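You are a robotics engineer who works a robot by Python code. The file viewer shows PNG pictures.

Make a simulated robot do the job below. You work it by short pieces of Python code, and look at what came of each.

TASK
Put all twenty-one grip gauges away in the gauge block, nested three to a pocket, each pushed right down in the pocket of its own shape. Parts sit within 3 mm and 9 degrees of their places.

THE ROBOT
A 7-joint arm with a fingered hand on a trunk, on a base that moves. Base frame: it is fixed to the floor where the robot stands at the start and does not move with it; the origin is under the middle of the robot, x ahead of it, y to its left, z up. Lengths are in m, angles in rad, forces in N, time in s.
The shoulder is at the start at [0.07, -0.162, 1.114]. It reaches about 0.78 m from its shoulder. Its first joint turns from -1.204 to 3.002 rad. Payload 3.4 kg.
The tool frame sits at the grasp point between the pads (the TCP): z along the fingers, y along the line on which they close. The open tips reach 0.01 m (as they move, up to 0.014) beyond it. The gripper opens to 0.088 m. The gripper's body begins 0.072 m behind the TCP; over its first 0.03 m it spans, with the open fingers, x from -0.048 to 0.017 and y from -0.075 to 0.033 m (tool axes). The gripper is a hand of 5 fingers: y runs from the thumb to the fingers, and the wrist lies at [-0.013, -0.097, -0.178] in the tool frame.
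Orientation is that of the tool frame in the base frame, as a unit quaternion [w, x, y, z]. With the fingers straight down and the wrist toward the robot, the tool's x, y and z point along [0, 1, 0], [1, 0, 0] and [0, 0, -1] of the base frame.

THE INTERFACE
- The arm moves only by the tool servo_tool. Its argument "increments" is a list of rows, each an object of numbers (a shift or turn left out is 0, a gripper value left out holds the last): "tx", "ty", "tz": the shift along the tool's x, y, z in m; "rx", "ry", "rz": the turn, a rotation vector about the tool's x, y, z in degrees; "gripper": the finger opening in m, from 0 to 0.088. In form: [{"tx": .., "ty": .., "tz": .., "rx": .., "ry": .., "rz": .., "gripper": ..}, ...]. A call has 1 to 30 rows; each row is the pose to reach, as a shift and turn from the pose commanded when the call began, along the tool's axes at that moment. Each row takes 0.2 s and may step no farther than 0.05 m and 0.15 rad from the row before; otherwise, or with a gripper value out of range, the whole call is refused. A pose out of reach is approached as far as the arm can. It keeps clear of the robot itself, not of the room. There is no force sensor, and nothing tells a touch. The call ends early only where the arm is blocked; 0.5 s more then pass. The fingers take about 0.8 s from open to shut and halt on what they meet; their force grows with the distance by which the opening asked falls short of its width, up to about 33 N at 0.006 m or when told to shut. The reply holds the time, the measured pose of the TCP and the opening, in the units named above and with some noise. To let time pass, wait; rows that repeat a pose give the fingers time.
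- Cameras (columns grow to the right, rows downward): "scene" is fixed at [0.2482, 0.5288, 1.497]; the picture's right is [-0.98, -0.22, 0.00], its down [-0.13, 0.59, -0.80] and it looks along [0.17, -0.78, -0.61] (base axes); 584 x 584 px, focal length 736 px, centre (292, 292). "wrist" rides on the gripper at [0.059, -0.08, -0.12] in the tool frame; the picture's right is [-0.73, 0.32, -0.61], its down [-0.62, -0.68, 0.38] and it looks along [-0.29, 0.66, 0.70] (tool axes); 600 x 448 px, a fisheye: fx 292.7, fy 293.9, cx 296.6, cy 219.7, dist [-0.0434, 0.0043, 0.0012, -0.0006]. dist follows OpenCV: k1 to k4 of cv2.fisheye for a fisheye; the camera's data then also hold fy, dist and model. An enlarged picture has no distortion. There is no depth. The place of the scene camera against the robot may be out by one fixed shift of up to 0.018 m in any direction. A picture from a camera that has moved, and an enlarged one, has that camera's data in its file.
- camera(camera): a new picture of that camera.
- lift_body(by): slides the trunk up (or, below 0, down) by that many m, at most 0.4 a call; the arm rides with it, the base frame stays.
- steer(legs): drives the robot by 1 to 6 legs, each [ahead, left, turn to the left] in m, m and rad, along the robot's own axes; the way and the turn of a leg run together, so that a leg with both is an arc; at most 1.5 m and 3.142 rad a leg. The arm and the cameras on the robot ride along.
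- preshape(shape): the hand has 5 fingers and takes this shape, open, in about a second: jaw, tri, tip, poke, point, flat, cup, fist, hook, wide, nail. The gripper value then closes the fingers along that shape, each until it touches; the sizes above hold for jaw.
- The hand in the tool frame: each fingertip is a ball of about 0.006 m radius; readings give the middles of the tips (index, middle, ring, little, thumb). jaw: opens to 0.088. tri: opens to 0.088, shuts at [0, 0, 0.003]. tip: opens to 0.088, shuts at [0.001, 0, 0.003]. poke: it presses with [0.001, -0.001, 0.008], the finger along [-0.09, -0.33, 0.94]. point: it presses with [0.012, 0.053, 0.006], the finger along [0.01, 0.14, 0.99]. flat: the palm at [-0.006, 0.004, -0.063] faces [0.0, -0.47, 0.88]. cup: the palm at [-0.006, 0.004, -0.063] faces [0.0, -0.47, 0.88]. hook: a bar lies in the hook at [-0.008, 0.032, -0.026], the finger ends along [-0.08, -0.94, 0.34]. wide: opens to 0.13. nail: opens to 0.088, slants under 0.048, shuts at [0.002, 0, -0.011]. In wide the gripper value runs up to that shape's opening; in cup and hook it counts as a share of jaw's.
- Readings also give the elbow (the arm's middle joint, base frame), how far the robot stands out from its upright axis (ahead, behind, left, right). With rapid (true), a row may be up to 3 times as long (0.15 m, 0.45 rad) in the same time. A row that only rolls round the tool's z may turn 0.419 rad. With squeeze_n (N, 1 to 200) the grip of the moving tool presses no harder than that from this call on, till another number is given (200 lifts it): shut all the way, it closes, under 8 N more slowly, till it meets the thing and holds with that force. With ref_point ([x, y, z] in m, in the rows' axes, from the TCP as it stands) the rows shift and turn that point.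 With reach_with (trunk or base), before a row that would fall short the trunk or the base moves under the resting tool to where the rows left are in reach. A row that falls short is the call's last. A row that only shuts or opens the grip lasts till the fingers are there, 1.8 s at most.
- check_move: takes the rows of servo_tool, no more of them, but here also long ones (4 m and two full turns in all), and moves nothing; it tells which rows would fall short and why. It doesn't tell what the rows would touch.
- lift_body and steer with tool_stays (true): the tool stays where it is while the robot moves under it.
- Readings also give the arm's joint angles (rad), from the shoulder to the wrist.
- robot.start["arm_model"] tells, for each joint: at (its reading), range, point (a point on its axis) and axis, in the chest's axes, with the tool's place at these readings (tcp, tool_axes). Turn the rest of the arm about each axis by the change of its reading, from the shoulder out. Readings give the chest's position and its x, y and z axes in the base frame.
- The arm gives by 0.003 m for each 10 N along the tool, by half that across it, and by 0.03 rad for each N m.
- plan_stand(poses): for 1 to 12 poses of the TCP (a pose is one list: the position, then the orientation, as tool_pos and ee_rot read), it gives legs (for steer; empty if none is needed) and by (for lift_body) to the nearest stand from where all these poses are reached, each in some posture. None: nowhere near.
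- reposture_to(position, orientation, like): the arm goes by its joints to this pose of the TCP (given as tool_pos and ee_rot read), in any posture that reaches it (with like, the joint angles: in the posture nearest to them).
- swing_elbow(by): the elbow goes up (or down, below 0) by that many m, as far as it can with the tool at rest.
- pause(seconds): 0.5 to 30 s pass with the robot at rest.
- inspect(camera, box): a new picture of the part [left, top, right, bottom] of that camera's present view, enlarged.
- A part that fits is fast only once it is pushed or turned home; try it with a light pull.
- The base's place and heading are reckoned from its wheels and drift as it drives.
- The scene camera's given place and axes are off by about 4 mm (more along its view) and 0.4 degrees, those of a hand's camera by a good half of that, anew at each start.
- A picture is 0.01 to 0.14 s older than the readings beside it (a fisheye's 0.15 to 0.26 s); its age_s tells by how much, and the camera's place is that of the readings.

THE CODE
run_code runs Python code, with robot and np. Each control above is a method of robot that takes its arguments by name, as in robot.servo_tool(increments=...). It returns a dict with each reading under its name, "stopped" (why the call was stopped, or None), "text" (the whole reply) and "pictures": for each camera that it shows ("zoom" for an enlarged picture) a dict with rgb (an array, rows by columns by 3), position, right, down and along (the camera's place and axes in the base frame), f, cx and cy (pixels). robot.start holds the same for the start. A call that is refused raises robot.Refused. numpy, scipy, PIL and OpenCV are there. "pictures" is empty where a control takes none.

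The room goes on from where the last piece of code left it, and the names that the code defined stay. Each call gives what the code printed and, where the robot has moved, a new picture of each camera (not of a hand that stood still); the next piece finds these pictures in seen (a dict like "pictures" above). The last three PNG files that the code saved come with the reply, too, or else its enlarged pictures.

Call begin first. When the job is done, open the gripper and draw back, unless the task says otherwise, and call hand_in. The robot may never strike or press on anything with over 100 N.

Request:
begin()

```text
The code runs in /workdir/runs/start0.
clock: 0.0
tool_pos: [0.3348, -0.4326, 1.1351]
ee_rot: [0.0, 0.707, 0.707, 0.001]
gripper_width: 0.0876
shape: jaw
fingertips: [[0.0054, 0.0489, 0.0023], [-0.0087, 0.0496, 0.0033], [-0.0233, 0.0494, 0.0002], [-0.0361, 0.0477, -0.0161], [-0.0005, -0.0504, 0.0004]]
joint angles: [0.763, 2.108, -0.433, 1.88, 2.032, -1.164, 0.061]
elbow: [-0.0153, -0.4311, 1.2385]
trunk travel left (down, up): [-0.6, 0.34]
robot x, y, heading: [0.0013, -0.0041, -0.005]
stands out: [0.398, 0.261, 0.261, 0.516]
chest position: [-0.0006, -0.0025, 1.1148]
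chest axes: [[1.0, 0.0, 0.0004], [0.0, 1.0, 0.0024], [-0.0004, -0.0024, 1.0]]
at 0 s; pictures: scene, wrist
```

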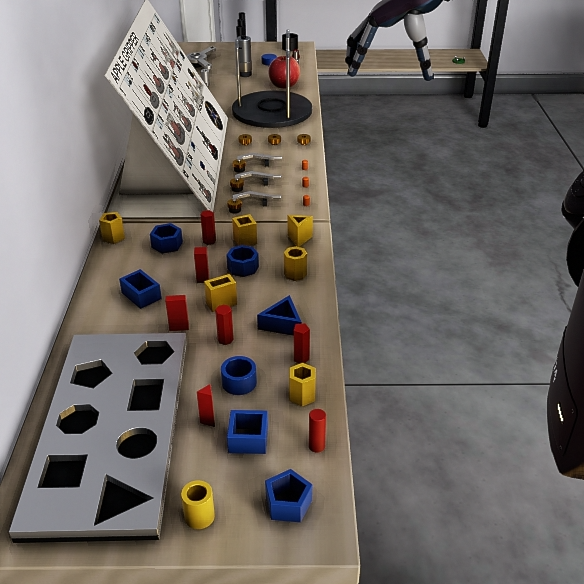

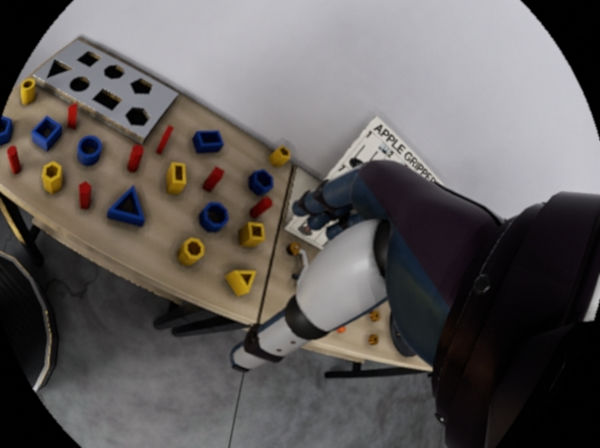

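```python
import pprint, time
s=robot.start
for k,v in s.items():
    if k=='pictures':
        for c,p in v.items():
            print(c,{a:(b if a!='rgb' else b.shape) for a,b in p.items()})
    else: print(k,v)
r=robot.inspect(camera='scene',box=[0,320,200,560])
r=robot.inspect(camera='scene',box=[150,340,350,540])
r=robot.inspect(camera='scene',box=[85,170,335,370])
print(r['text'])
```

```text
stopped None
text clock: 0.0
tool_pos: [0.3348, -0.4326, 1.1351]
ee_rot: [0.0, 0.707, 0.707, 0.001]
gripper_width: 0.0876
shape: jaw
fingertips: [[0.0054, 0.0489, 0.0023], [-0.0087, 0.0496, 0.0033], [-0.0233, 0.0494, 0.0002], [-0.0361, 0.0477, -0.0161], [-0.0005, -0.0504, 0.0004]]
joint angles: [0.763, 2.108, -0.433, 1.88, 2.032, -1.164, 0.061]
elbow: [-0.0153, -0.4311, 1.2385]
trunk travel left (down, up): [-0.6, 0.34]
robot x, y, heading: [0.0013, -0.0041, -0.005]
stands out: [0.398, 0.261, 0.261, 0.516]
chest position: [-0.0006, -0.0025, 1.1148]
chest axes: [[1.0, 0.0, 0.0004], [0.0, 1.0, 0.0024], [-0.0004, -0.0024, 1.0]]
clock 0.0
tool_pos [0.3348, -0.4326, 1.1351]
ee_rot [0.0, 0.707, 0.707, 0.001]
gripper_width 0.0876
shape jaw
fingertips [[0.0054, 0.0489, 0.0023], [-0.0087, 0.0496, 0.0033], [-0.0233, 0.0494, 0.0002], [-0.0361, 0.0477, -0.0161], [-0.0005, -0.0504, 0.0004]]
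joint angles [0.763, 2.108, -0.433, 1.88, 2.032, -1.164, 0.061]
elbow [-0.0153, -0.4311, 1.2385]
trunk travel left (down, up) [-0.6, 0.34]
robot x, y, heading [0.0013, -0.0041, -0.005]
stands out [0.398, 0.261, 0.261, 0.516]
chest position [-0.0006, -0.0025, 1.1148]
chest axes [[1.0, 0.0, 0.0004], [0.0, 1.0, 0.0024], [-0.0004, -0.0024, 1.0]]
scene {'position': array([0.2482, 0.5288, 1.497 ]), 'right': array([-0.9762, -0.2169,  0.    ]), 'down': array([-0.1316,  0.5921, -0.795 ]), 'along': array([ 0.1725, -0.7761, -0.6066]), 'f': 735.7, 'cx': 292.0, 'cy': 292.0, 'age_s': 0.116, 'rgb': (584, 584, 3)}
wrist {'position': array([ 0.2553, -0.3734,  1.256 ]), 'right': array([ 0.324 , -0.7266,  0.6059]), 'down': array([-0.68  , -0.6241, -0.3849]), 'along': array([ 0.6578, -0.2872, -0.6963]), 'f': 292.7, 'cx': 296.6, 'cy': 219.7, 'fy': 293.9, 'dist': array([-0.0434,  0.0043,  0.0012, -0.0006]), 'model': 'fisheye', 'age_s': 0.18, 'rgb': (448, 600, 3)}
arm_model {'at': [0.76184, 2.10923, -0.43267, 1.88059, 2.03209, -1.16413, 0.06074], 'range': [[-1.15192, 2.96706], [-0.40143, 2.56563], [-2.56563, 2.56563], [0.03491, 2.51327], [-2.86234, 2.86234], [-1.41372, 1.41372], [-3.00197, 3.00197]], 'point': [[0.0705, -0.0924, 0.0002], [0.0705, -0.1589, 0.0004], [0.0377, -0.2384, 0.035], [-0.013, -0.43, 0.1261], [0.0663, -0.4504, 0.1591], [0.2385, -0.4402, 0.2008], [0.2716, -0.4402, 0.1569]], 'axis': [[0.0, -1.0, 0.0024], [-0.7238, -0.0017, -0.69], [-0.3538, -0.8576, 0.3733], [-0.2342, 0.4676, 0.8523], [0.9703, 0.0575, 0.2351], [0.0497, -0.998, 0.039], [0.6013, -0.0013, -0.799]], 'slides': [False, False, False, False, False, False, False], 'tcp': [0.3353, -0.4279, 0.0229], 'tool_axes': [[-0.0012, 1.0, -0.0026], [1.0, 0.0012, -0.0006], [-0.0006, -0.0026, -1.0]]}
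2.34 times; it has an f, cx and cy of its own
at 0 s; pictures: 002_zoom.png, 003_zoom.png, 004_zoom.png
```

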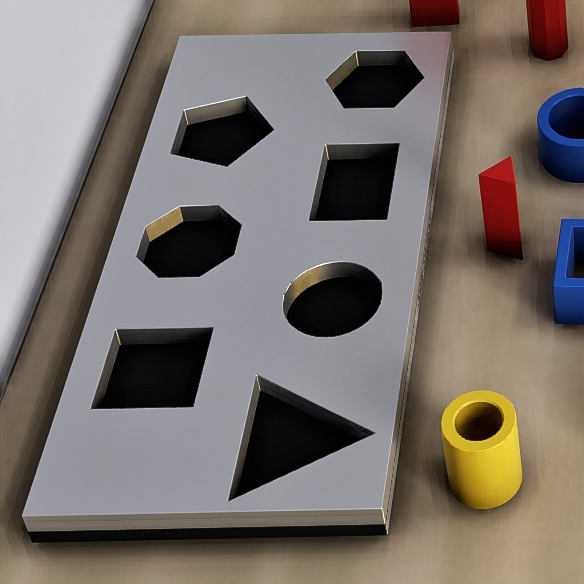

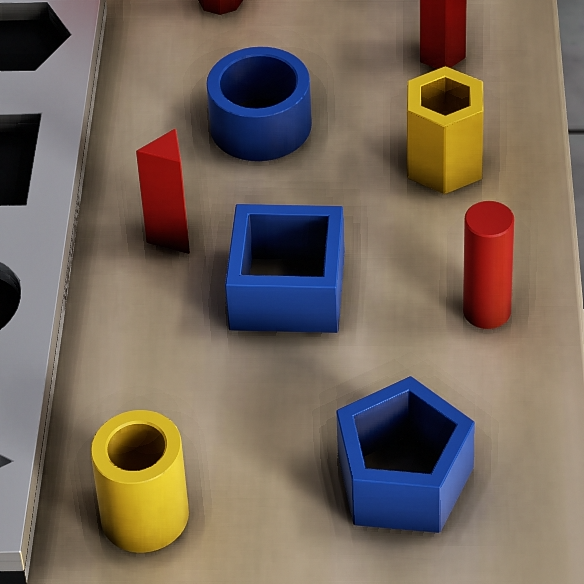

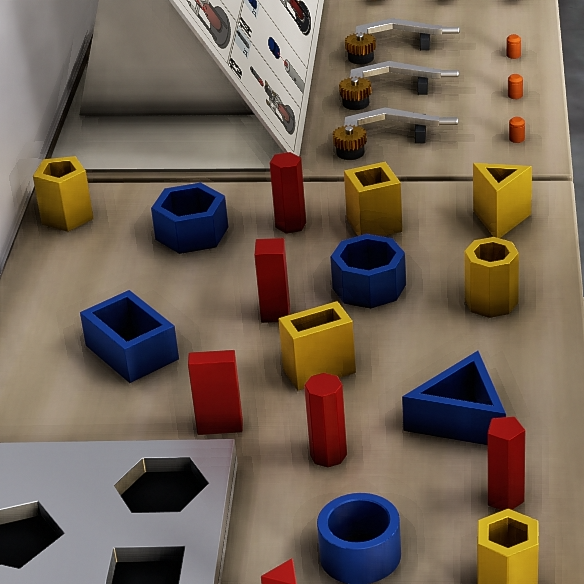

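```python
import cv2, os, pickle
from PIL import Image, ImageDraw
from scipy.spatial.transform import Rotation as Rot
from scipy.optimize import least_squares
np.set_printoptions(precision=4,suppress=True,linewidth=160)
def camR(p): 
    M=np.array([p['right'],p['down'],p['along']]).T
    u,s,vt=np.linalg.svd(M); return u@vt
def ray(p,uv):
    uv=np.asarray(uv,float)
    if p.get('model')=='fisheye':
        x=(uv[0]-p['cx'])/p['f']; y=(uv[1]-p['cy'])/p['fy']
        td=np.hypot(x,y); k=p['dist']; t=td
        for i in range(20):
            t=t-(t*(1+k[0]*t**2+k[1]*t**4+k[2]*t**6+k[3]*t**8)-td)/(1+3*k[0]*t**2+5*k[1]*t**4+7*k[2]*t**6+9*k[3]*t**8)
        d=np.array([x/td*np.sin(t),y/td*np.sin(t),np.cos(t)]) if td>1e-9 else np.array([0,0,1.])
    else:
        d=np.array([(uv[0]-p['cx'])/p['f'],(uv[1]-p['cy'])/p.get('fy',p['f']),1.]); d/=np.linalg.norm(d)
    return np.array(p['position']),camR(p)@d
def proj(p,X):
    X=np.asarray(X,float); c=(X-p['position'])@camR(p)
    if p.get('model')=='fisheye':
        r=np.hypot(c[...,0],c[...,1]); t=np.arctan2(r,c[...,2]); k=p['dist']
        td=t*(1+k[0]*t**2+k[1]*t**4+k[2]*t**6+k[3]*t**8)
        return np.stack([p['cx']+p['f']*td*c[...,0]/r,p['cy']+p['fy']*td*c[...,1]/r],-1)
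    return np.stack([p['cx']+p['f']*c[...,0]/c[...,2],p['cy']+p.get('fy',p['f'])*c[...,1]/c[...,2]],-1)
def onz(p,uv,z):
    o,d=ray(p,uv); return o+d*(z-o[2])/d[2]
def tri(rs):
    A=np.zeros((3,3));b=np.zeros(3)
    for o,d in rs:
        M=np.eye(3)-np.outer(d,d);A+=M;b+=M@o
    X=np.linalg.solve(A,b)
    return X,[np.linalg.norm(np.cross(X-o,d)) for o,d in rs]
S0=robot.start['pictures']['scene'];W0=robot.start['pictures']['wrist']
for a,b in [((11,535),(33,75)),((73,334),(179,95)),((187,333),(143,139)),((300,219),(240,279)),((238,368),(90,145)),((198,491),(28,84))]:
    print(tri([ray(S0,a),ray(W0,b)]))
r=robot.inspect(camera='wrist',box=[0,20,300,320])
print({a:(b if a!='rgb' else b.shape) for a,b in r['pictures']['zoom'].items()})
print(os.listdir('.'))
```

```text
(array([0.5763, 0.1484, 0.8032]), [np.float64(0.06281559392341182), np.float64(0.06281559392341186)])
(array([ 0.7221, -0.1764,  0.8183]), [np.float64(0.00027959256270598045), np.float64(0.00027959256270590336)])
(array([ 0.5655, -0.2109,  0.8219]), [np.float64(0.0014303899546690118), np.float64(0.0014303899546690285)])
(array([ 0.4614, -0.497 ,  0.8497]), [np.float64(0.001309630320008555), np.float64(0.0013096303200086014)])
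(array([ 0.4757, -0.1526,  0.8273]), [np.float64(0.0031803914475358875), np.float64(0.003180391447535641)])
(array([0.4602, 0.0575, 0.8401]), [np.float64(0.0027255887798568568), np.float64(0.0027255887798569387)])
{'position': array([ 0.2553, -0.3734,  1.256 ]), 'right': array([ 0.324 , -0.7266,  0.6059]), 'down': array([-0.68  , -0.6241, -0.3849]), 'along': array([ 0.6578, -0.2872, -0.6963]), 'f': 139.9, 'cx': 299.8, 'cy': 299.8, 'age_s': 0.18, 'rgb': (600, 600, 3)}
['now.json', '.link', '.new', '.mark', '.shown', 'printed.txt', 'pics']
at 0 s; pictures: 005_zoom.png
```

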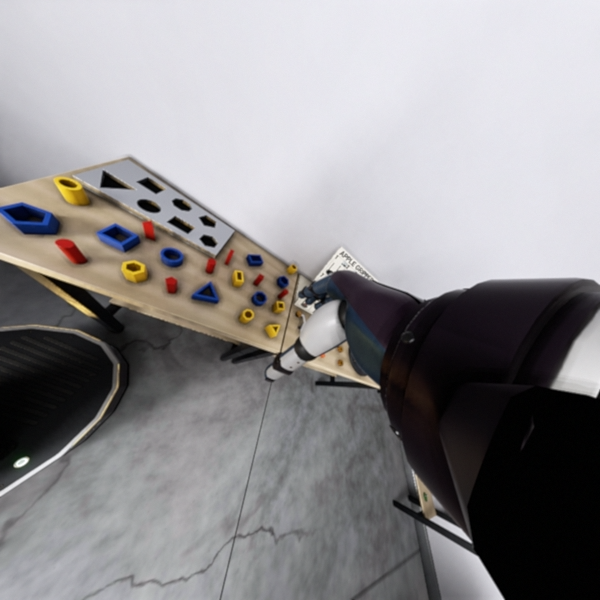

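```python
def zoom(cam,box):
    r=robot.inspect(camera=cam,box=[int(b) for b in box]); return r['pictures']['zoom']
tiles=[]
for y in range(195,560,92):
    for x in range(0,350,86):
        if x>300: continue
        z=zoom('scene',[x,y,x+98,y+98]); tiles.append(((x,y),z))
print({a:(b if a!='rgb' else b.shape) for a,b in tiles[5][1].items()})
def mosaic(tiles,x0,y0,x1,y1,k=6):
    P=dict(S0); P['f']=S0['f']*k; P['cx']=(S0['cx']-x0)*k; P['cy']=(S0['cy']-y0)*k
    W,H=(x1-x0)*k,(y1-y0)*k
    out=np.zeros((H,W,3),np.uint8)
    for (x,y),z in tiles:
        s=P['f']/z['f']
        M=np.array([[s,0,P['cx']-s*z['cx']],[0,s,P['cy']-s*z['cy']]])
        w=cv2.warpAffine(z['rgb'],M,(W,H),flags=cv2.INTER_CUBIC)
        m=np.zeros(z['rgb'].shape[:2],np.uint8); m[4:-4,4:-4]=1
        m=cv2.warpAffine(m,M,(W,H),flags=cv2.INTER_NEAREST)>0
        out[m]=w[m]
    P['rgb']=out; return P
M0=mosaic(tiles,0,195,356,569)
Image.fromarray(M0['rgb'][:1100,450:2100]).save('a.png')
Image.fromarray(M0['rgb'][700:2200,:1250]).save('b.png')
Image.fromarray(M0['rgb'][700:2200,1000:2100]).save('c.png')
```

```text
{'position': array([0.2482, 0.5288, 1.497 ]), 'right': array([-0.9762, -0.2169,  0.    ]), 'down': array([-0.1316,  0.5921, -0.795 ]), 'along': array([ 0.1725, -0.7761, -0.6066]), 'f': 4384.1, 'cx': 1227.6, 'cy': 29.8, 'age_s': 0.116, 'rgb': (584, 584, 3)}
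at 0 s; pictures: a.png, b.png, c.png
```

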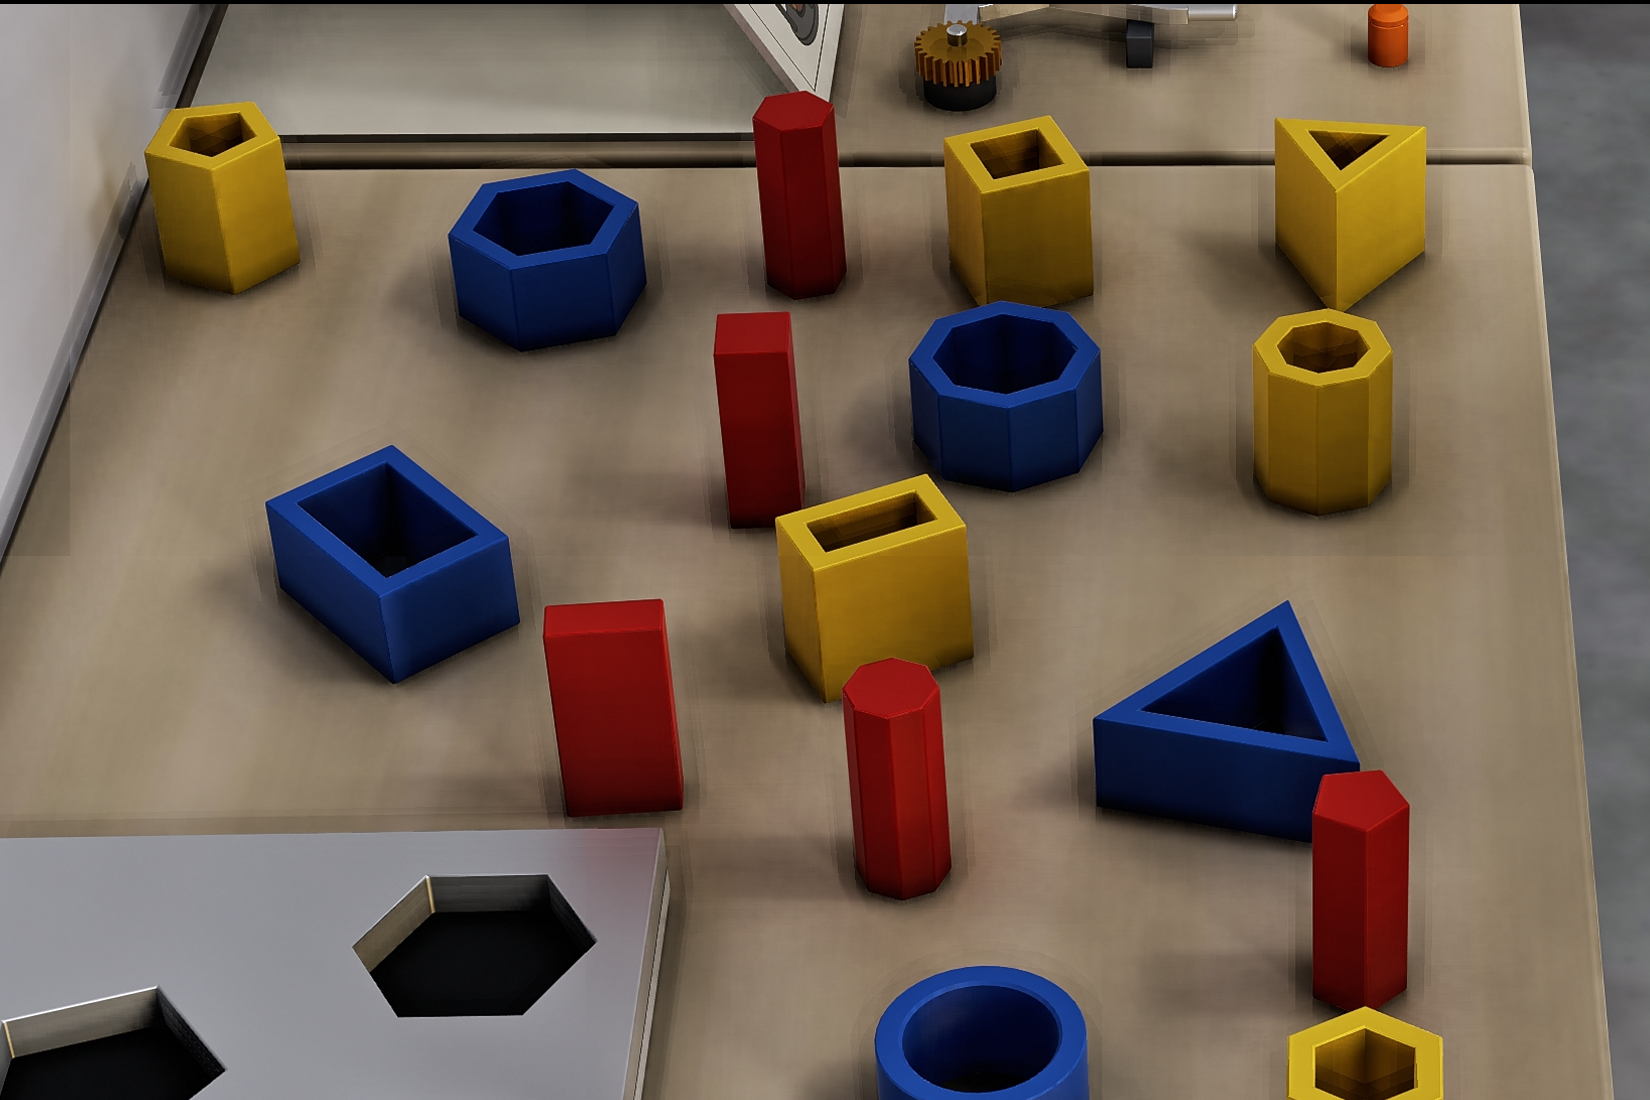

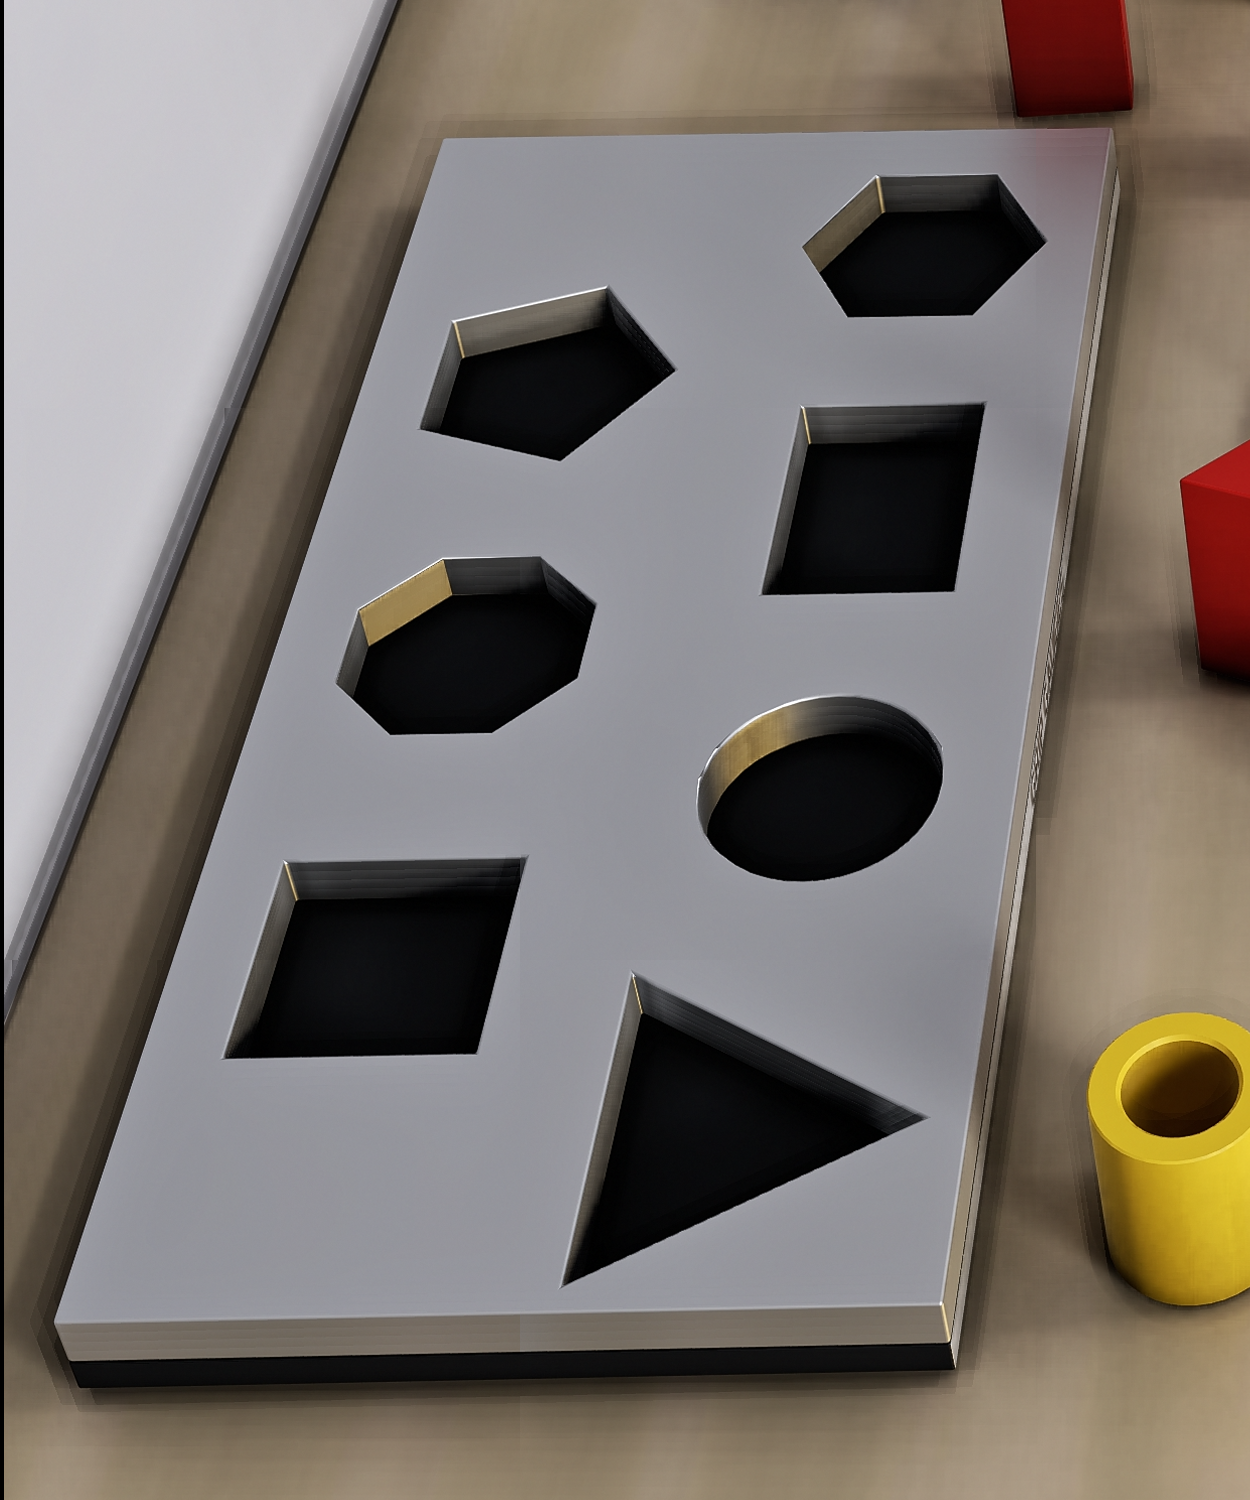

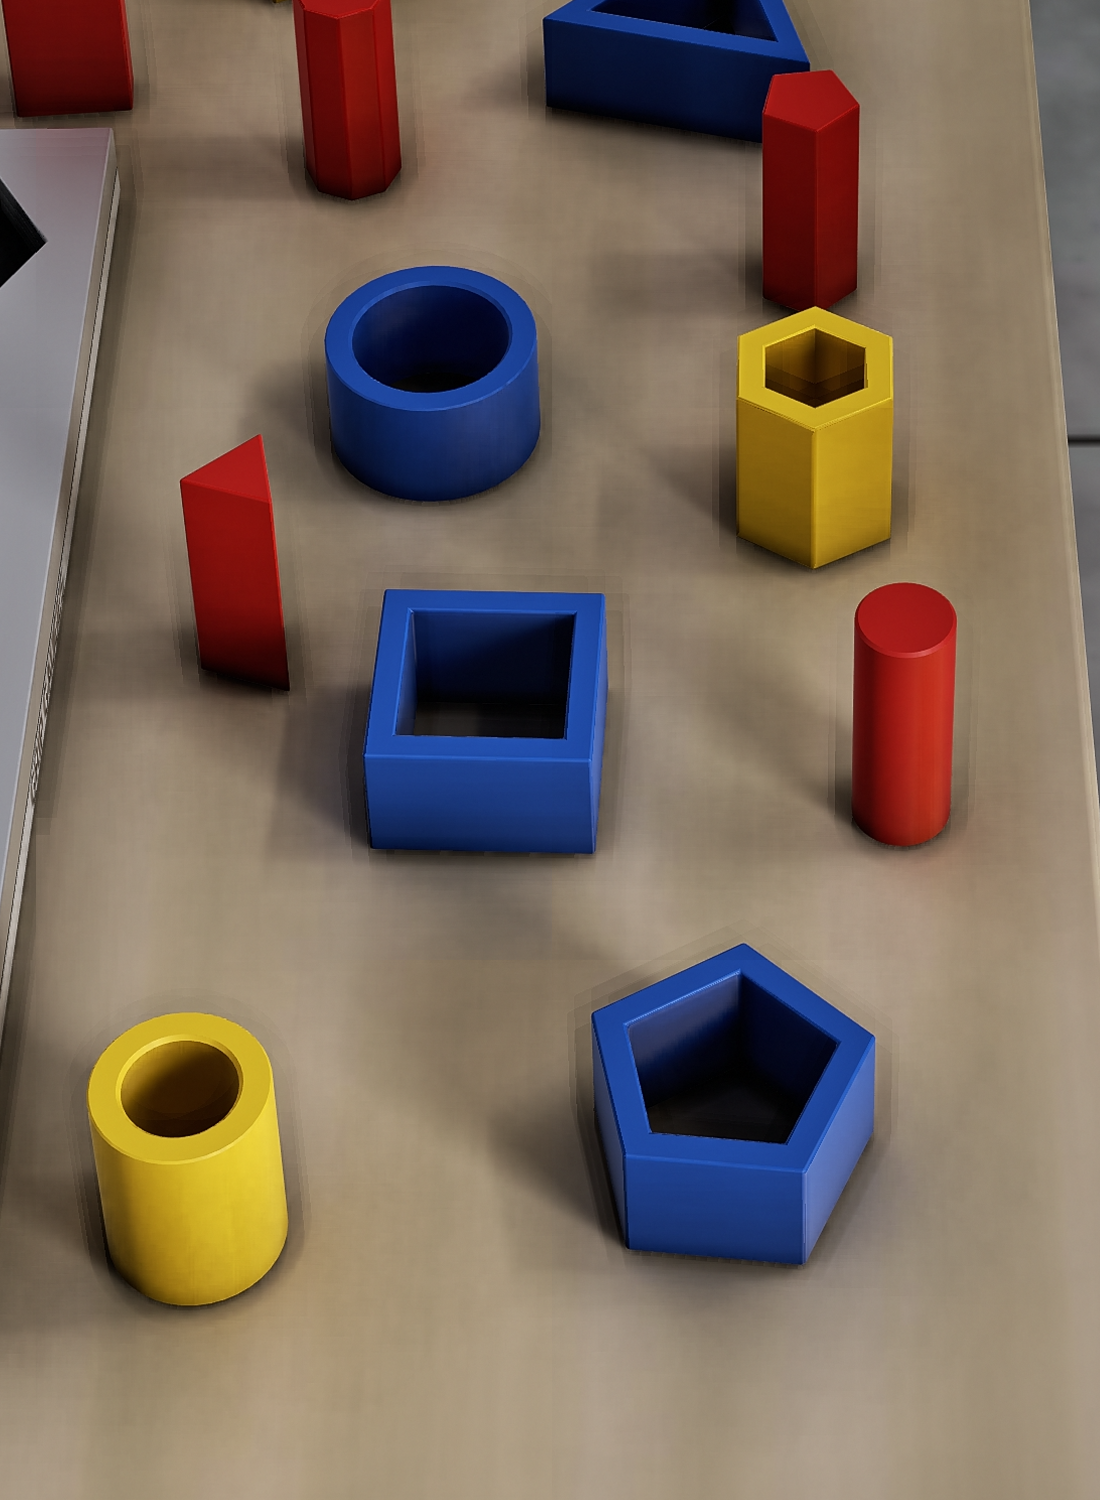

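```python
A=np.array([450,0]);B=np.array([0,700]);C=np.array([1000,700])
ann={
'Y5':(A,[(176,108),(254,101),(279,140),(215,169),(146,150)],[(3,(233,294)),(2,(299,263))]),
'B6':(A,[(483,183),(576,169),(638,203),(611,253),(513,268),(449,234)],[(4,(521,351)),(3,(616,335))]),
'R6':(A,[(768,96),(805,91),(833,103),(824,123),(785,129),(753,116)],[(4,(797,299)),(3,(835,293))]),
'Y4':(A,[(945,138),(1050,116),(1089,168),(981,193)],[(2,(1093,294))]),
'Y3':(A,[(1276,118),(1426,126),(1337,190)],[(2,(1337,313)),(1,(1424,251))]),
'R4':(A,[(718,314),(790,312),(791,351),(714,354)],[(3,(731,528))]),
'B8':(A,[(1002,301),(1067,311),(1100,347),(1075,390),(1008,407),(940,395),(910,359),(938,318)],[(4,(1011,492)),(3,(1078,473))]),
'Y8':(A,[(1329,308),(1375,320),(1391,347),(1368,376),(1318,387),(1271,375),(1254,346),(1280,317)],[(4,(1318,516))]),
'BR':(A,[(392,445),(508,537),(381,597),(266,502)],[(2,(394,684)),(1,(519,622))]),
'YR':(A,[(927,474),(966,526),(815,571),(776,517)],[(2,(826,702)),(1,(973,657))]),
'RR':(A,[(546,605),(662,599),(664,629),(544,636)],[(3,(567,816)),(2,(683,809))]),
'R8':(A,[(892,658),(925,666),(939,687),(924,709),(890,718),(856,710),(843,689),(858,667)],[(4,(903,899))]),
'B3':(A,[(1288,600),(1359,762),(1094,718)],[(2,(1097,806))]),
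'R5':(A,[(1324,775),(1382,770),(1409,805),(1367,831),(1313,812)],[(2,(1407,988))]),
'Y6':(C,[(815,306),(892,336),(892,398),(815,429),(738,398),(739,336)],[(3,(814,568))]),
'R3':(C,[(261,434),(271,502),(181,481)],[(1,(289,690)),(2,(202,668))]),
'B4':(C,[(386,590),(604,594),(591,759),(364,755)],[(2,(595,853)),(3,(372,848))]),
'B5':(C,[(744,943),(874,1036),(805,1171),(625,1155),(592,1013)],[(2,(803,1263)),(3,(628,1248))]),
'BLK':(B,[(443,139),(1112,128),(941,1303),(55,1323)],[(3,(79,1388)),(2,(955,1369))]),
}
ZT=0.80
for n,(o,top,bot) in ann.items():
    hs=[]
    for i,b in bot:
        Xb=onz(M0,o+b,ZT)
        X,e=tri([ray(M0,o+top[i]),(Xb,np.array([0,0,1.]))]); hs.append((X[2]-ZT,e[0]))
    h=np.mean([x[0] for x in hs])
    V=np.array([onz(M0,o+t,ZT+h) for t in top])
    c=V.mean(0); d=V-c
    print(n,c[:2],'h',np.round(np.array(hs)*1000,1).tolist(),'R',np.round(np.linalg.norm(d,axis=1)*1000,1),'side',np.round(np.linalg.norm(V-np.roll(V,1,0),axis=1)*1000,1),'ang',np.round(np.degrees(np.arctan2(d[:,1],d[:,0])),0))
pk={'P6':[(877,176),(998,175),(1047,241),(974,315),(848,317),(803,247)],
'P5':[(607,287),(676,370),(561,461),(420,430),(453,321)],
'PR':[(802,405),(986,402),(955,591),(761,595)],
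'P8':[(442,558),(541,557),(596,606),(578,678),(492,733),(389,734),(336,683),(358,609)],
'P4':[(284,860),(527,856),(477,1053),(222,1059)],
'P3':[(632,972),(929,1118),(561,1288)]}
for n,top in pk.items():
    V=np.array([onz(M0,B+t,ZT+h) for t in top])
    c=V.mean(0); d=V-c
    print(n,c[:2],'R',np.round(np.linalg.norm(d,axis=1)*1000,1),'side',np.round(np.linalg.norm(V-np.roll(V,1,0),axis=1)*1000,1),'ang',np.round(np.degrees(np.arctan2(d[:,1],d[:,0])),0))
for uv in [(358,570),(327,222),(315,43),(100,222),(0,480)]: print(uv,onz(S0,uv,ZT))
```

```text
Y5 [ 0.7799 -0.4472] h [[41.6, 0.5], [41.3, 0.0]] R [19.3 19.3 19.3 19.3 19.5] side [23.  21.8 23.8 21.5 23.6] ang [ -33. -102. -178.  114.   40.]
B6 [ 0.6823 -0.4462] h [[27.6, 0.4], [27.3, 0.6]] R [27.2 26.3 26.3 27.4 26.1 27. ] side [27.2 26.5 26.8 26.1 27.2 26.6] ang [ -30.  -89. -150.  152.   91.   30.]
R6 [ 0.6152 -0.4719] h [[56.3, 0.3], [56.4, 0.3]] R [10.9 10.2 11.  11.3 10.4 11.8] side [11.2 10.5 10.6 10.8 11.  11.7] ang [ -29.  -89. -149.  153.   93.   29.]
Y4 [ 0.5555 -0.485 ] h [[42.1, 0.0]] R [22.1 21.8 22.  22.4] side [31.2 31.4 30.3 32.1] ang [  -9. -100.  172.   80.]
Y3 [ 0.4664 -0.5107] h [[41.0, 0.1], [42.1, 0.1]] R [24.4 24.7 24.1] side [41.8 42.7 42.3] ang [ -23. -144.   96.]
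R4 [ 0.5922 -0.3647] h [[55.7, 0.0]] R [13.2 12.9 13.5 13.4] side [18.4 18.7 18.1 19.7] ang [ -28. -120.  154.   60.]
B8 [ 0.5383 -0.4094] h [[27.7, 0.2], [27.2, 0.0]] R [25.2 25.6 25.5 26.1 25.3 25.5 25.5 25.4] side [18.8 18.6 19.8 21.1 19.  19.1 19.1 20.6] ang [ -73. -115. -161.  151.  107.   63.   19.  -29.]
Y8 [ 0.4512 -0.4105] h [[41.7, 0.0]] R [18.4 18.7 17.8 17.8 18.6 18.9 18.2 18.1] side [13.7 13.5 13.3 14.8 14.  13.4 14.2 15.3] ang [ -82. -125. -168.  143.   98.   56.   11.  -38.]
BR [ 0.672  -0.3029] h [[27.7, 0.1], [27.3, 0.1]] R [32.8 32.9 32.7 32.9] side [37.7 53.8 37.5 53.8] ang [-71. 179. 110.  -1.]
YR [ 0.5448 -0.3109] h [[41.3, 0.0], [41.5, 0.1]] R [23.8 23.8 23.8 24. ] side [40.8 24.7 40.5 25.2] ang [-109. -172.   71.    8.]
RR [ 0.5891 -0.2425] h [[55.6, 0.1], [55.6, 0.1]] R [15.2 14.7 15.4 15.1] side [12.  27.4 11.8 28.1] ang [  -6. -139.  175.   41.]
R8 [ 0.515  -0.2317] h [[55.5, 0.0]] R [11.2 11.  11.2 11.3 11.1 11.1 11.1 11.4] side [8.4 8.5 8.7 8.6 8.3 8.6 8.6 8.7] ang [ -75. -120. -166.  149.  106.   60.   15.  -31.]
B3 [ 0.442  -0.2819] h [[27.7, 0.0]] R [37.8 37.7 38. ] side [65.8 65.3 65.6] ang [-93. 148.  28.]
R5 [ 0.4006 -0.2162] h [[55.6, 0.2]] R [11.4 11.3 11.4 11.4 11.4] side [13.2 13.3 13.6 13.1 13.7] ang [ -34. -105. -179.  111.   37.]
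Y6 [ 0.3842 -0.1456] h [[41.8, 0.1]] R [19.  19.2 18.8 18.9 19.1 18.9] side [19.  19.  19.1 18.9 18.7 19.1] ang [ -78. -138.  162.  102.   43.  -18.]
R3 [ 0.4899 -0.0756] h [[55.6, 0.1], [55.4, 0.0]] R [11.6 11.3 11.6] side [20.3 19.8 19.7] ang [-96. 144.  25.]
B4 [ 0.4336 -0.0579] h [[28.2, 0.1], [27.9, 0.1]] R [31.6 31.8 31.6 31.8] side [44.6 45.  44.5 45.1] ang [ -34. -124.  146.   56.]
B5 [0.3647 0.0249] h [[27.5, 0.1], [27.8, 0.0]] R [27.8 27.8 27.9 27.8 27.8] side [32.8 32.5 32.7 32.8 32.5] ang [ -84. -155.  133.   60.  -11.]
BLK [ 0.6052 -0.0367] h [[19.4, 0.1], [20.0, 0.1]] R [178.5 179.  178.3 179. ] side [321.4 156.8 321.2 156.4] ang [ -50. -102.  130.   78.]
P6 [ 0.5956 -0.1636] R [27.8 27.5 27.8 27.7 27.8 27.7] side [27.8 28.1 27.  28.  28.1 27.2] ang [ -46. -107. -165.  134.   73.   14.]
P5 [ 0.6624 -0.1055] R [29.  29.  29.1 29.2 29.2] side [34.  34.1 34.3 34.1 34.6] ang [ -94. -166.  122.   50.  -22.]
PR [ 0.5767 -0.0857] R [34.6 34.7 34.6 34.8] side [56.6 40.2 56.4 40.4] ang [ -41. -112.  139.   68.]
P8 [ 0.6434 -0.0274] R [26.6 26.5 26.6 26.7 26.5 26.5 26.5 26.7] side [20.2 20.8 20.2 20.  20.5 20.7 19.7 20.5] ang [ -53. -100. -144.  172.  126.   80.   37.   -9.]
P4 [0.6244 0.0506] R [33.6 33.6 33.5 33.7] side [47.7 47.4 47.3 47.5] ang [ -31. -121.  149.   59.]
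P3 [0.5471 0.0731] R [40.5 40.7 40.6] side [70.3 70.3 70.5] ang [ -46. -166.   74.]
(358, 570) [0.2752 0.0894 0.8   ]
(327, 222) [ 0.4301 -0.5776  0.8   ]
(315, 43) [ 0.6333 -1.5019  0.8   ]
(100, 222) [ 0.8255 -0.4897  0.8   ]
(0, 480) [0.7012 0.0651 0.8   ]
at 0 s; pictures: none, as the robot has not moved
```

```python
ST={'r':robot.start}
LOG=[]
def upd(r):
    if 'tool_pos' in r: ST['r']=r; LOG.append({k:v for k,v in r.items() if k not in('pictures','text')})
    if r.get('stopped'): print('STOPPED:',r['stopped'])
    return r
def q2R(q): return Rot.from_quat([q[1],q[2],q[3],q[0]]).as_matrix()
def R2q(R):
    q=Rot.from_matrix(R).as_quat(); return [float(q[3]),float(q[0]),float(q[1]),float(q[2])]
def cur():
    r=ST['r']; return np.array(r['tool_pos']),q2R(r['ee_rot'])
R0=np.array([[0,1,0],[1,0,0],[0,0,-1.]]).T
def Rz(d): return Rot.from_euler('z',d,degrees=True).as_matrix()
def Rdown(psi): return Rz(psi)@R0
def yawof(R): return np.degrees(np.arctan2(R[1,1],R[0,1]))
def mkrow(p0,Ra,p,R,g=None):
    t=Ra.T@(np.asarray(p)-p0); rv=np.degrees(Rot.from_matrix(Ra.T@R).as_rotvec())
    d=dict(tx=float(t[0]),ty=float(t[1]),tz=float(t[2]),rx=float(rv[0]),ry=float(rv[1]),rz=float(rv[2]))
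    if g is not None: d['gripper']=float(g)
    return d
def chk(p,R):
    p0,Ra=cur(); return robot.check_move(increments=[mkrow(p0,Ra,p,R)])
r=chk([0.45,-0.1,1.0],Rdown(14)); print(r)
for p,psi in [([0.6624,-0.1055,0.84],14),([0.6244,0.0506,0.84],14),([0.547,0.073,0.84],14),([0.547,0.073,0.84],74),([0.547,0.073,0.84],-46),([0.78,-0.447,0.84],0),([0.365,0.025,0.82],14)]:
    print(p,psi,chk(p,Rdown(psi))['text'])
```

```text
{'stopped': None, 'text': 'every row is in reach\nfingertips at the last pose, as now bent (base frame): [[0.496, -0.083, 0.998], [0.5, -0.096, 0.997], [0.504, -0.11, 1.0], [0.505, -0.123, 1.016], [0.401, -0.112, 0.999]]', 'every row is in reach': '', 'fingertips at the last pose, as now bent (base frame)': [[0.496, -0.083, 0.998], [0.5, -0.096, 0.997], [0.504, -0.11, 1.0], [0.505, -0.123, 1.016], [0.401, -0.112, 0.999]], 'pictures': {}}
[0.6624, -0.1055, 0.84] 14 would fall short: row 1 (row 1: joint 1, 2 at its end (1 is at the shoulder); short by 0.094 m and 0.035 rad; another posture of the arm reaches the last pose; with reach_with the robot looks for a place from which the rows are in reach)
fingertips at the last pose, as now bent (base frame): [[0.708, -0.088, 0.837], [0.712, -0.101, 0.836], [0.716, -0.115, 0.839], [0.717, -0.128, 0.855], [0.613, -0.117, 0.839]]
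[0.6244, 0.0506, 0.84] 14 would fall short: row 1 (row 1: joint 1, 2 at its end (1 is at the shoulder); short by 0.173 m and 0.052 rad; another posture of the arm reaches the last pose; with reach_with the robot looks for a place from which the rows are in reach)
fingertips at the last pose, as now bent (base frame): [[0.67, 0.068, 0.837], [0.674, 0.055, 0.836], [0.678, 0.041, 0.839], [0.679, 0.028, 0.855], [0.575, 0.039, 0.839]]
[0.547, 0.073, 0.84] 14 would fall short: row 1 (row 1: joint 1, 2 at its end (1 is at the shoulder); short by 0.161 m and 0.052 rad; another posture of the arm reaches the last pose; with reach_with the robot looks for a place from which the rows are in reach)
fingertips at the last pose, as now bent (base frame): [[0.592, 0.09, 0.838], [0.597, 0.077, 0.837], [0.6, 0.063, 0.84], [0.601, 0.05, 0.856], [0.498, 0.061, 0.839]]
[0.547, 0.073, 0.84] 74 every row is in reach
fingertips at the last pose, as now bent (base frame): [[0.555, 0.122, 0.838], [0.568, 0.119, 0.837], [0.582, 0.115, 0.84], [0.594, 0.11, 0.856], [0.532, 0.026, 0.839]]
[0.547, 0.073, 0.84] -46 would fall short: row 1 (row 1: joint 2, 6 at its end (1 is at the shoulder); short by 0.234 m and 0.297 rad; another posture of the arm reaches the last pose; with reach_with the robot looks for a place from which the rows are in reach)
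fingertips at the last pose, as now bent (base frame): [[0.584, 0.042, 0.838], [0.574, 0.031, 0.837], [0.564, 0.022, 0.84], [0.554, 0.014, 0.856], [0.511, 0.11, 0.839]]
[0.78, -0.447, 0.84] 0 would fall short: row 1 (row 1: joint 1, 5 at its end (1 is at the shoulder); short by 0.179 m and 0.0 rad; no clear posture reaches the last pose from here; it does with the base 0.2 m ahead and 0.0 to the left; with reach_with the robot looks for a place from which the rows are in reach)
fingertips at the last pose, as now bent (base frame): [[0.829, -0.441, 0.837], [0.83, -0.455, 0.836], [0.83, -0.469, 0.839], [0.828, -0.482, 0.855], [0.73, -0.446, 0.838]]
[0.365, 0.025, 0.82] 14 would fall short: row 1 (row 1: joint 4 at its end (1 is at the shoulder); short by 0.348 m and 0.157 rad; another posture of the arm reaches the last pose; with reach_with the robot looks for a place from which the rows are in reach)
fingertips at the last pose, as now bent (base frame): [[0.41, 0.042, 0.818], [0.415, 0.029, 0.817], [0.418, 0.015, 0.82], [0.419, 0.002, 0.836], [0.316, 0.013, 0.819]]
at 0 s; pictures: scene, wrist
```

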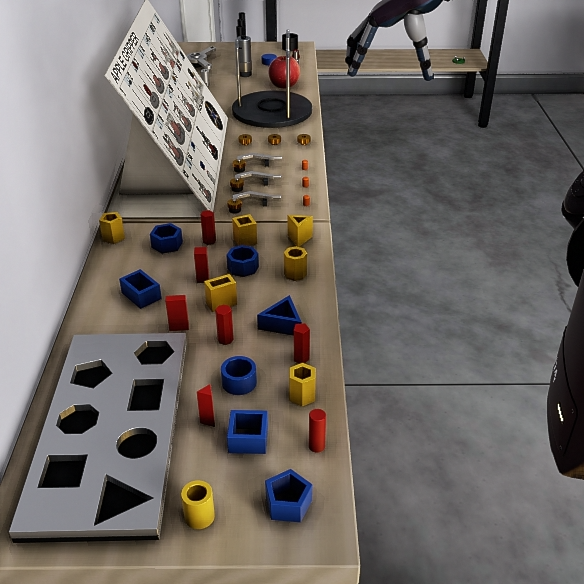

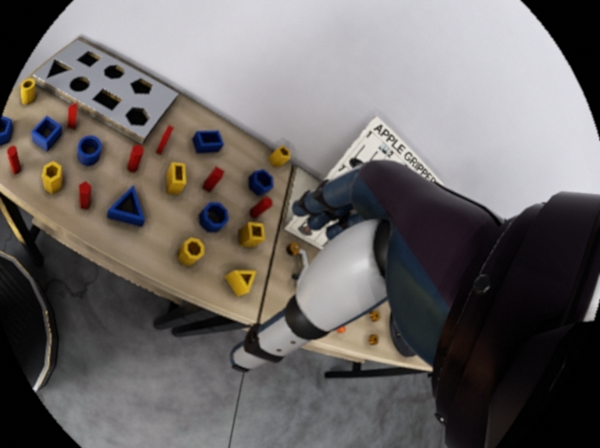

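```python
AM=robot.start['arm_model']
q0=np.array(AM['at']);QR=np.array(AM['range']);JP=np.array(AM['point']);JA=np.array(AM['axis']);JA/=np.linalg.norm(JA,axis=1)[:,None]
u,s_,vt=np.linalg.svd(np.array(AM['tool_axes']).T);TR0=u@vt;TP0=np.array(AM['tcp'])
def rodr(a,t):
    K=np.array([[0,-a[2],a[1]],[a[2],0,-a[0]],[-a[1],a[0],0]]);return np.eye(3)+np.sin(t)*K+(1-np.cos(t))*K@K
def fk(q,full=False):
    R=np.eye(3);t=np.zeros(3);ps=[];ax=[]
    for i in range(7):
        ps.append(R@JP[i]+t);ax.append(R@JA[i])
        Ri=rodr(JA[i],q[i]-q0[i]); t=t+R@(JP[i]-Ri@JP[i]); R=R@Ri
    p=R@TP0+t
    if full: return p,R@TR0,np.array(ps),np.array(ax)
    return p,R@TR0
def ik(p,R,qi,it=80,center=0.05):
    q=np.array(qi,float); mid=QR.mean(1); half=(QR[:,1]-QR[:,0])/2
    for k in range(it):
        pp,RR,ps,ax=fk(q,True)
        e=np.r_[p-pp,0.3*Rot.from_matrix(R@RR.T).as_rotvec()]
        J=np.vstack([np.cross(ax,pp-ps).T,0.3*ax.T])
        Ji=J.T@np.linalg.inv(J@J.T+1e-4*np.eye(6))
        n=(q-mid)/half
        dq=Ji@e+(np.eye(7)-Ji@J)@(-center*n**5*6 if k<it-10 else 0*n)
        m=np.abs(dq).max()
        if m>0.3: dq*=0.3/m
        q=np.clip(q+dq,QR[:,0],QR[:,1])
    return q,np.linalg.norm(e),np.min(np.minimum(q-QR[:,0],QR[:,1]-q))
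for sh in ['tri','tip','nail']:
    r=upd(robot.preshape(shape=sh))
    print(sh)
    for g in [0.088,0.06,0.045,0.03,0.02,0.01,0]:
        r=upd(robot.servo_tool(increments=[{'gripper':g}]))
        print(g,r['gripper_width'],np.round(np.array(r['fingertips'])*1000,1).tolist(),r['tool_pos'],r['ee_rot'],r['clock'])
print(r['text'])
```

```text
tri
0.088 0.0863 [[7.8, 48.7, 1.7], [-6.7, 50.0, 3.8], [-20.6, -5.9, -46.3], [-30.1, -6.5, -51.0], [-0.5, -50.4, 0.4]] [0.3347, -0.432, 1.1354] [-0.001, 0.707, 0.707, 0.001] 2.0
0.06 0.0599 [[7.3, 36.2, 3.7], [-7.1, 36.9, 3.0], [-20.6, -5.9, -46.3], [-31.9, -6.3, -51.8], [0.2, -36.9, 2.5]] [0.3347, -0.432, 1.1354] [-0.001, 0.707, 0.707, 0.001] 3.4
0.045 0.0435 [[7.2, 28.3, 3.5], [-6.6, 27.9, 2.9], [-20.7, -6.5, -47.3], [-31.2, -7.2, -52.3], [-0.2, -29.0, 2.6]] [0.3347, -0.432, 1.1354] [-0.001, 0.707, 0.707, 0.001] 4.8
0.03 0.029 [[7.4, 20.7, 2.4], [-7.3, 21.4, 3.9], [-20.7, -6.0, -46.2], [-31.2, -7.2, -52.3], [0.1, -21.6, 2.0]] [0.3347, -0.432, 1.1354] [-0.001, 0.707, 0.707, 0.001] 6.0
0.02 0.0174 [[5.7, 12.1, 2.3], [-7.4, 10.6, 0.1], [-20.9, -6.1, -48.1], [-30.8, -7.5, -52.8], [0.8, -5.8, -0.6]] [0.3347, -0.432, 1.1354] [-0.001, 0.707, 0.707, 0.001] 6.9
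0.01 0.0079 [[6.7, 11.4, 3.5], [-6.8, 10.4, 2.8], [-20.9, -6.4, -47.1], [-29.2, -7.3, -52.2], [0.2, -10.2, 3.8]] [0.3347, -0.432, 1.1354] [-0.001, 0.707, 0.707, 0.001] 8.1
0 0.0002 [[6.6, 0.9, 2.0], [-8.3, 2.1, 2.5], [-20.9, -6.1, -49.2], [-30.5, -6.3, -53.7], [-0.4, 3.1, 0.7]] [0.3347, -0.432, 1.1354] [-0.001, 0.707, 0.707, 0.001] 9.0
tip
0.088 0.0794 [[0.1, 46.5, 2.1], [-7.7, -2.8, -39.5], [-21.2, -6.1, -46.9], [-30.5, -6.8, -51.7], [0.2, -49.9, 0.8]] [0.3347, -0.432, 1.1354] [-0.001, 0.707, 0.707, 0.001] 10.4
0.06 0.0338 [[0.3, 24.7, 5.4], [-7.3, -3.6, -40.9], [-21.0, -6.3, -48.3], [-31.0, -7.1, -53.1], [1.3, -21.9, 2.1]] [0.3347, -0.432, 1.1354] [-0.001, 0.707, 0.707, 0.001] 12.9
0.045 0.0423 [[0.2, 28.6, 3.0], [-8.2, -3.2, -39.9], [-20.5, -5.8, -46.5], [-30.8, -7.2, -52.3], [0.5, -27.9, 1.8]] [0.3347, -0.432, 1.1354] [-0.001, 0.707, 0.707, 0.001] 14.4
0.03 0.0259 [[0.4, 20.4, 3.8], [-8.1, -3.2, -39.0], [-20.1, -6.3, -45.5], [-29.8, -8.1, -51.9], [-0.1, -21.1, 3.3]] [0.3347, -0.432, 1.1354] [-0.001, 0.707, 0.707, 0.001] 15.5
0.02 0.0201 [[1.5, 15.6, 3.0], [-6.5, -3.2, -40.5], [-21.5, -6.3, -47.6], [-31.6, -6.4, -51.3], [0.1, -16.4, 1.7]] [0.3347, -0.432, 1.1354] [-0.001, 0.707, 0.707, 0.001] 16.7
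0.01 0.0081 [[1.2, 11.0, 3.0], [-6.5, -3.2, -40.5], [-21.5, -6.3, -47.6], [-29.8, -7.7, -52.1], [-0.3, -10.8, 2.2]] [0.3347, -0.432, 1.1354] [-0.001, 0.707, 0.707, 0.001] 18.0
0 0.0 [[3.0, -3.9, 1.2], [-7.0, -3.1, -42.0], [-21.6, -6.4, -48.5], [-30.9, -6.6, -54.3], [-5.9, 1.0, 0.8]] [0.3347, -0.432, 1.1354] [-0.001, 0.707, 0.707, 0.001] 19.0
nail
0.088 0.0839 [[0.6, 44.5, 3.2], [-6.4, -3.0, -39.9], [-20.4, -6.5, -47.6], [-30.4, -6.3, -52.4], [0.6, -49.5, 0.5]] [0.3347, -0.432, 1.1354] [-0.001, 0.707, 0.707, 0.001] 20.5
0.06 0.0596 [[0.3, 34.2, -2.8], [-6.7, -3.1, -39.1], [-20.4, -6.5, -47.6], [-31.4, -7.9, -52.2], [-0.4, -33.7, -4.1]] [0.3347, -0.432, 1.1354] [-0.001, 0.707, 0.707, 0.001] 22.0
0.045 0.0449 [[-0.2, 27.9, -10.1], [-6.7, -3.1, -39.1], [-20.8, -6.5, -46.8], [-31.4, -7.9, -52.2], [0.4, -28.7, -11.1]] [0.3347, -0.432, 1.1354] [-0.001, 0.707, 0.707, 0.001] 23.2
0.03 0.03 [[0.8, 22.0, -10.6], [-6.5, -2.4, -40.1], [-20.8, -6.5, -46.8], [-29.5, -6.9, -52.0], [1.6, -20.9, -11.9]] [0.3347, -0.432, 1.1354] [-0.001, 0.707, 0.707, 0.001] 24.6
0.02 0.0201 [[2.1, 14.1, -10.4], [-6.6, -3.6, -39.5], [-20.8, -6.5, -46.8], [-29.5, -6.9, -52.0], [2.5, -15.5, -12.4]] [0.3347, -0.432, 1.1354] [-0.001, 0.707, 0.707, 0.001] 25.6
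0.01 0.0097 [[4.1, 10.0, -9.0], [-6.6, -3.6, -39.5], [-20.8, -6.5, -46.8], [-30.7, -6.7, -52.0], [1.7, -12.3, -11.6]] [0.3347, -0.432, 1.1354] [-0.001, 0.707, 0.707, 0.001] 26.6
0 0.0001 [[3.6, 3.0, -10.7], [-6.7, -2.7, -39.9], [-21.0, -6.3, -46.7], [-30.7, -6.7, -52.0], [2.3, -5.7, -11.4]] [0.3347, -0.432, 1.1354] [-0.001, 0.707, 0.707, 0.001] 27.6
clock: 27.6
tool_pos: [0.3347, -0.432, 1.1354]
ee_rot: [-0.001, 0.707, 0.707, 0.001]
gripper_width: 0.0001
shape: nail
fingertips: [[0.0036, 0.003, -0.0107], [-0.0067, -0.0027, -0.0399], [-0.021, -0.0063, -0.0467], [-0.0307, -0.0067, -0.052], [0.0023, -0.0057, -0.0114]]
joint angles: [0.761, 2.108, -0.429, 1.881, 2.033, -1.164, 0.065]
elbow: [-0.0132, -0.4323, 1.2381]
joints allow a turn about the tool's z of: [1.571, -0.873]
trunk travel left (down, up): [-0.6, 0.34]
robot x, y, heading: [0.0013, -0.0041, -0.005]
stands out: [0.375, 0.261, 0.261, 0.515]
chest position: [-0.0006, -0.0025, 1.1148]
chest axes: [[1.0, 0.0, 0.0004], [0.0, 1.0, 0.0024], [-0.0004, -0.0024, 1.0]]
at 28 s; pictures: scene, wrist
```

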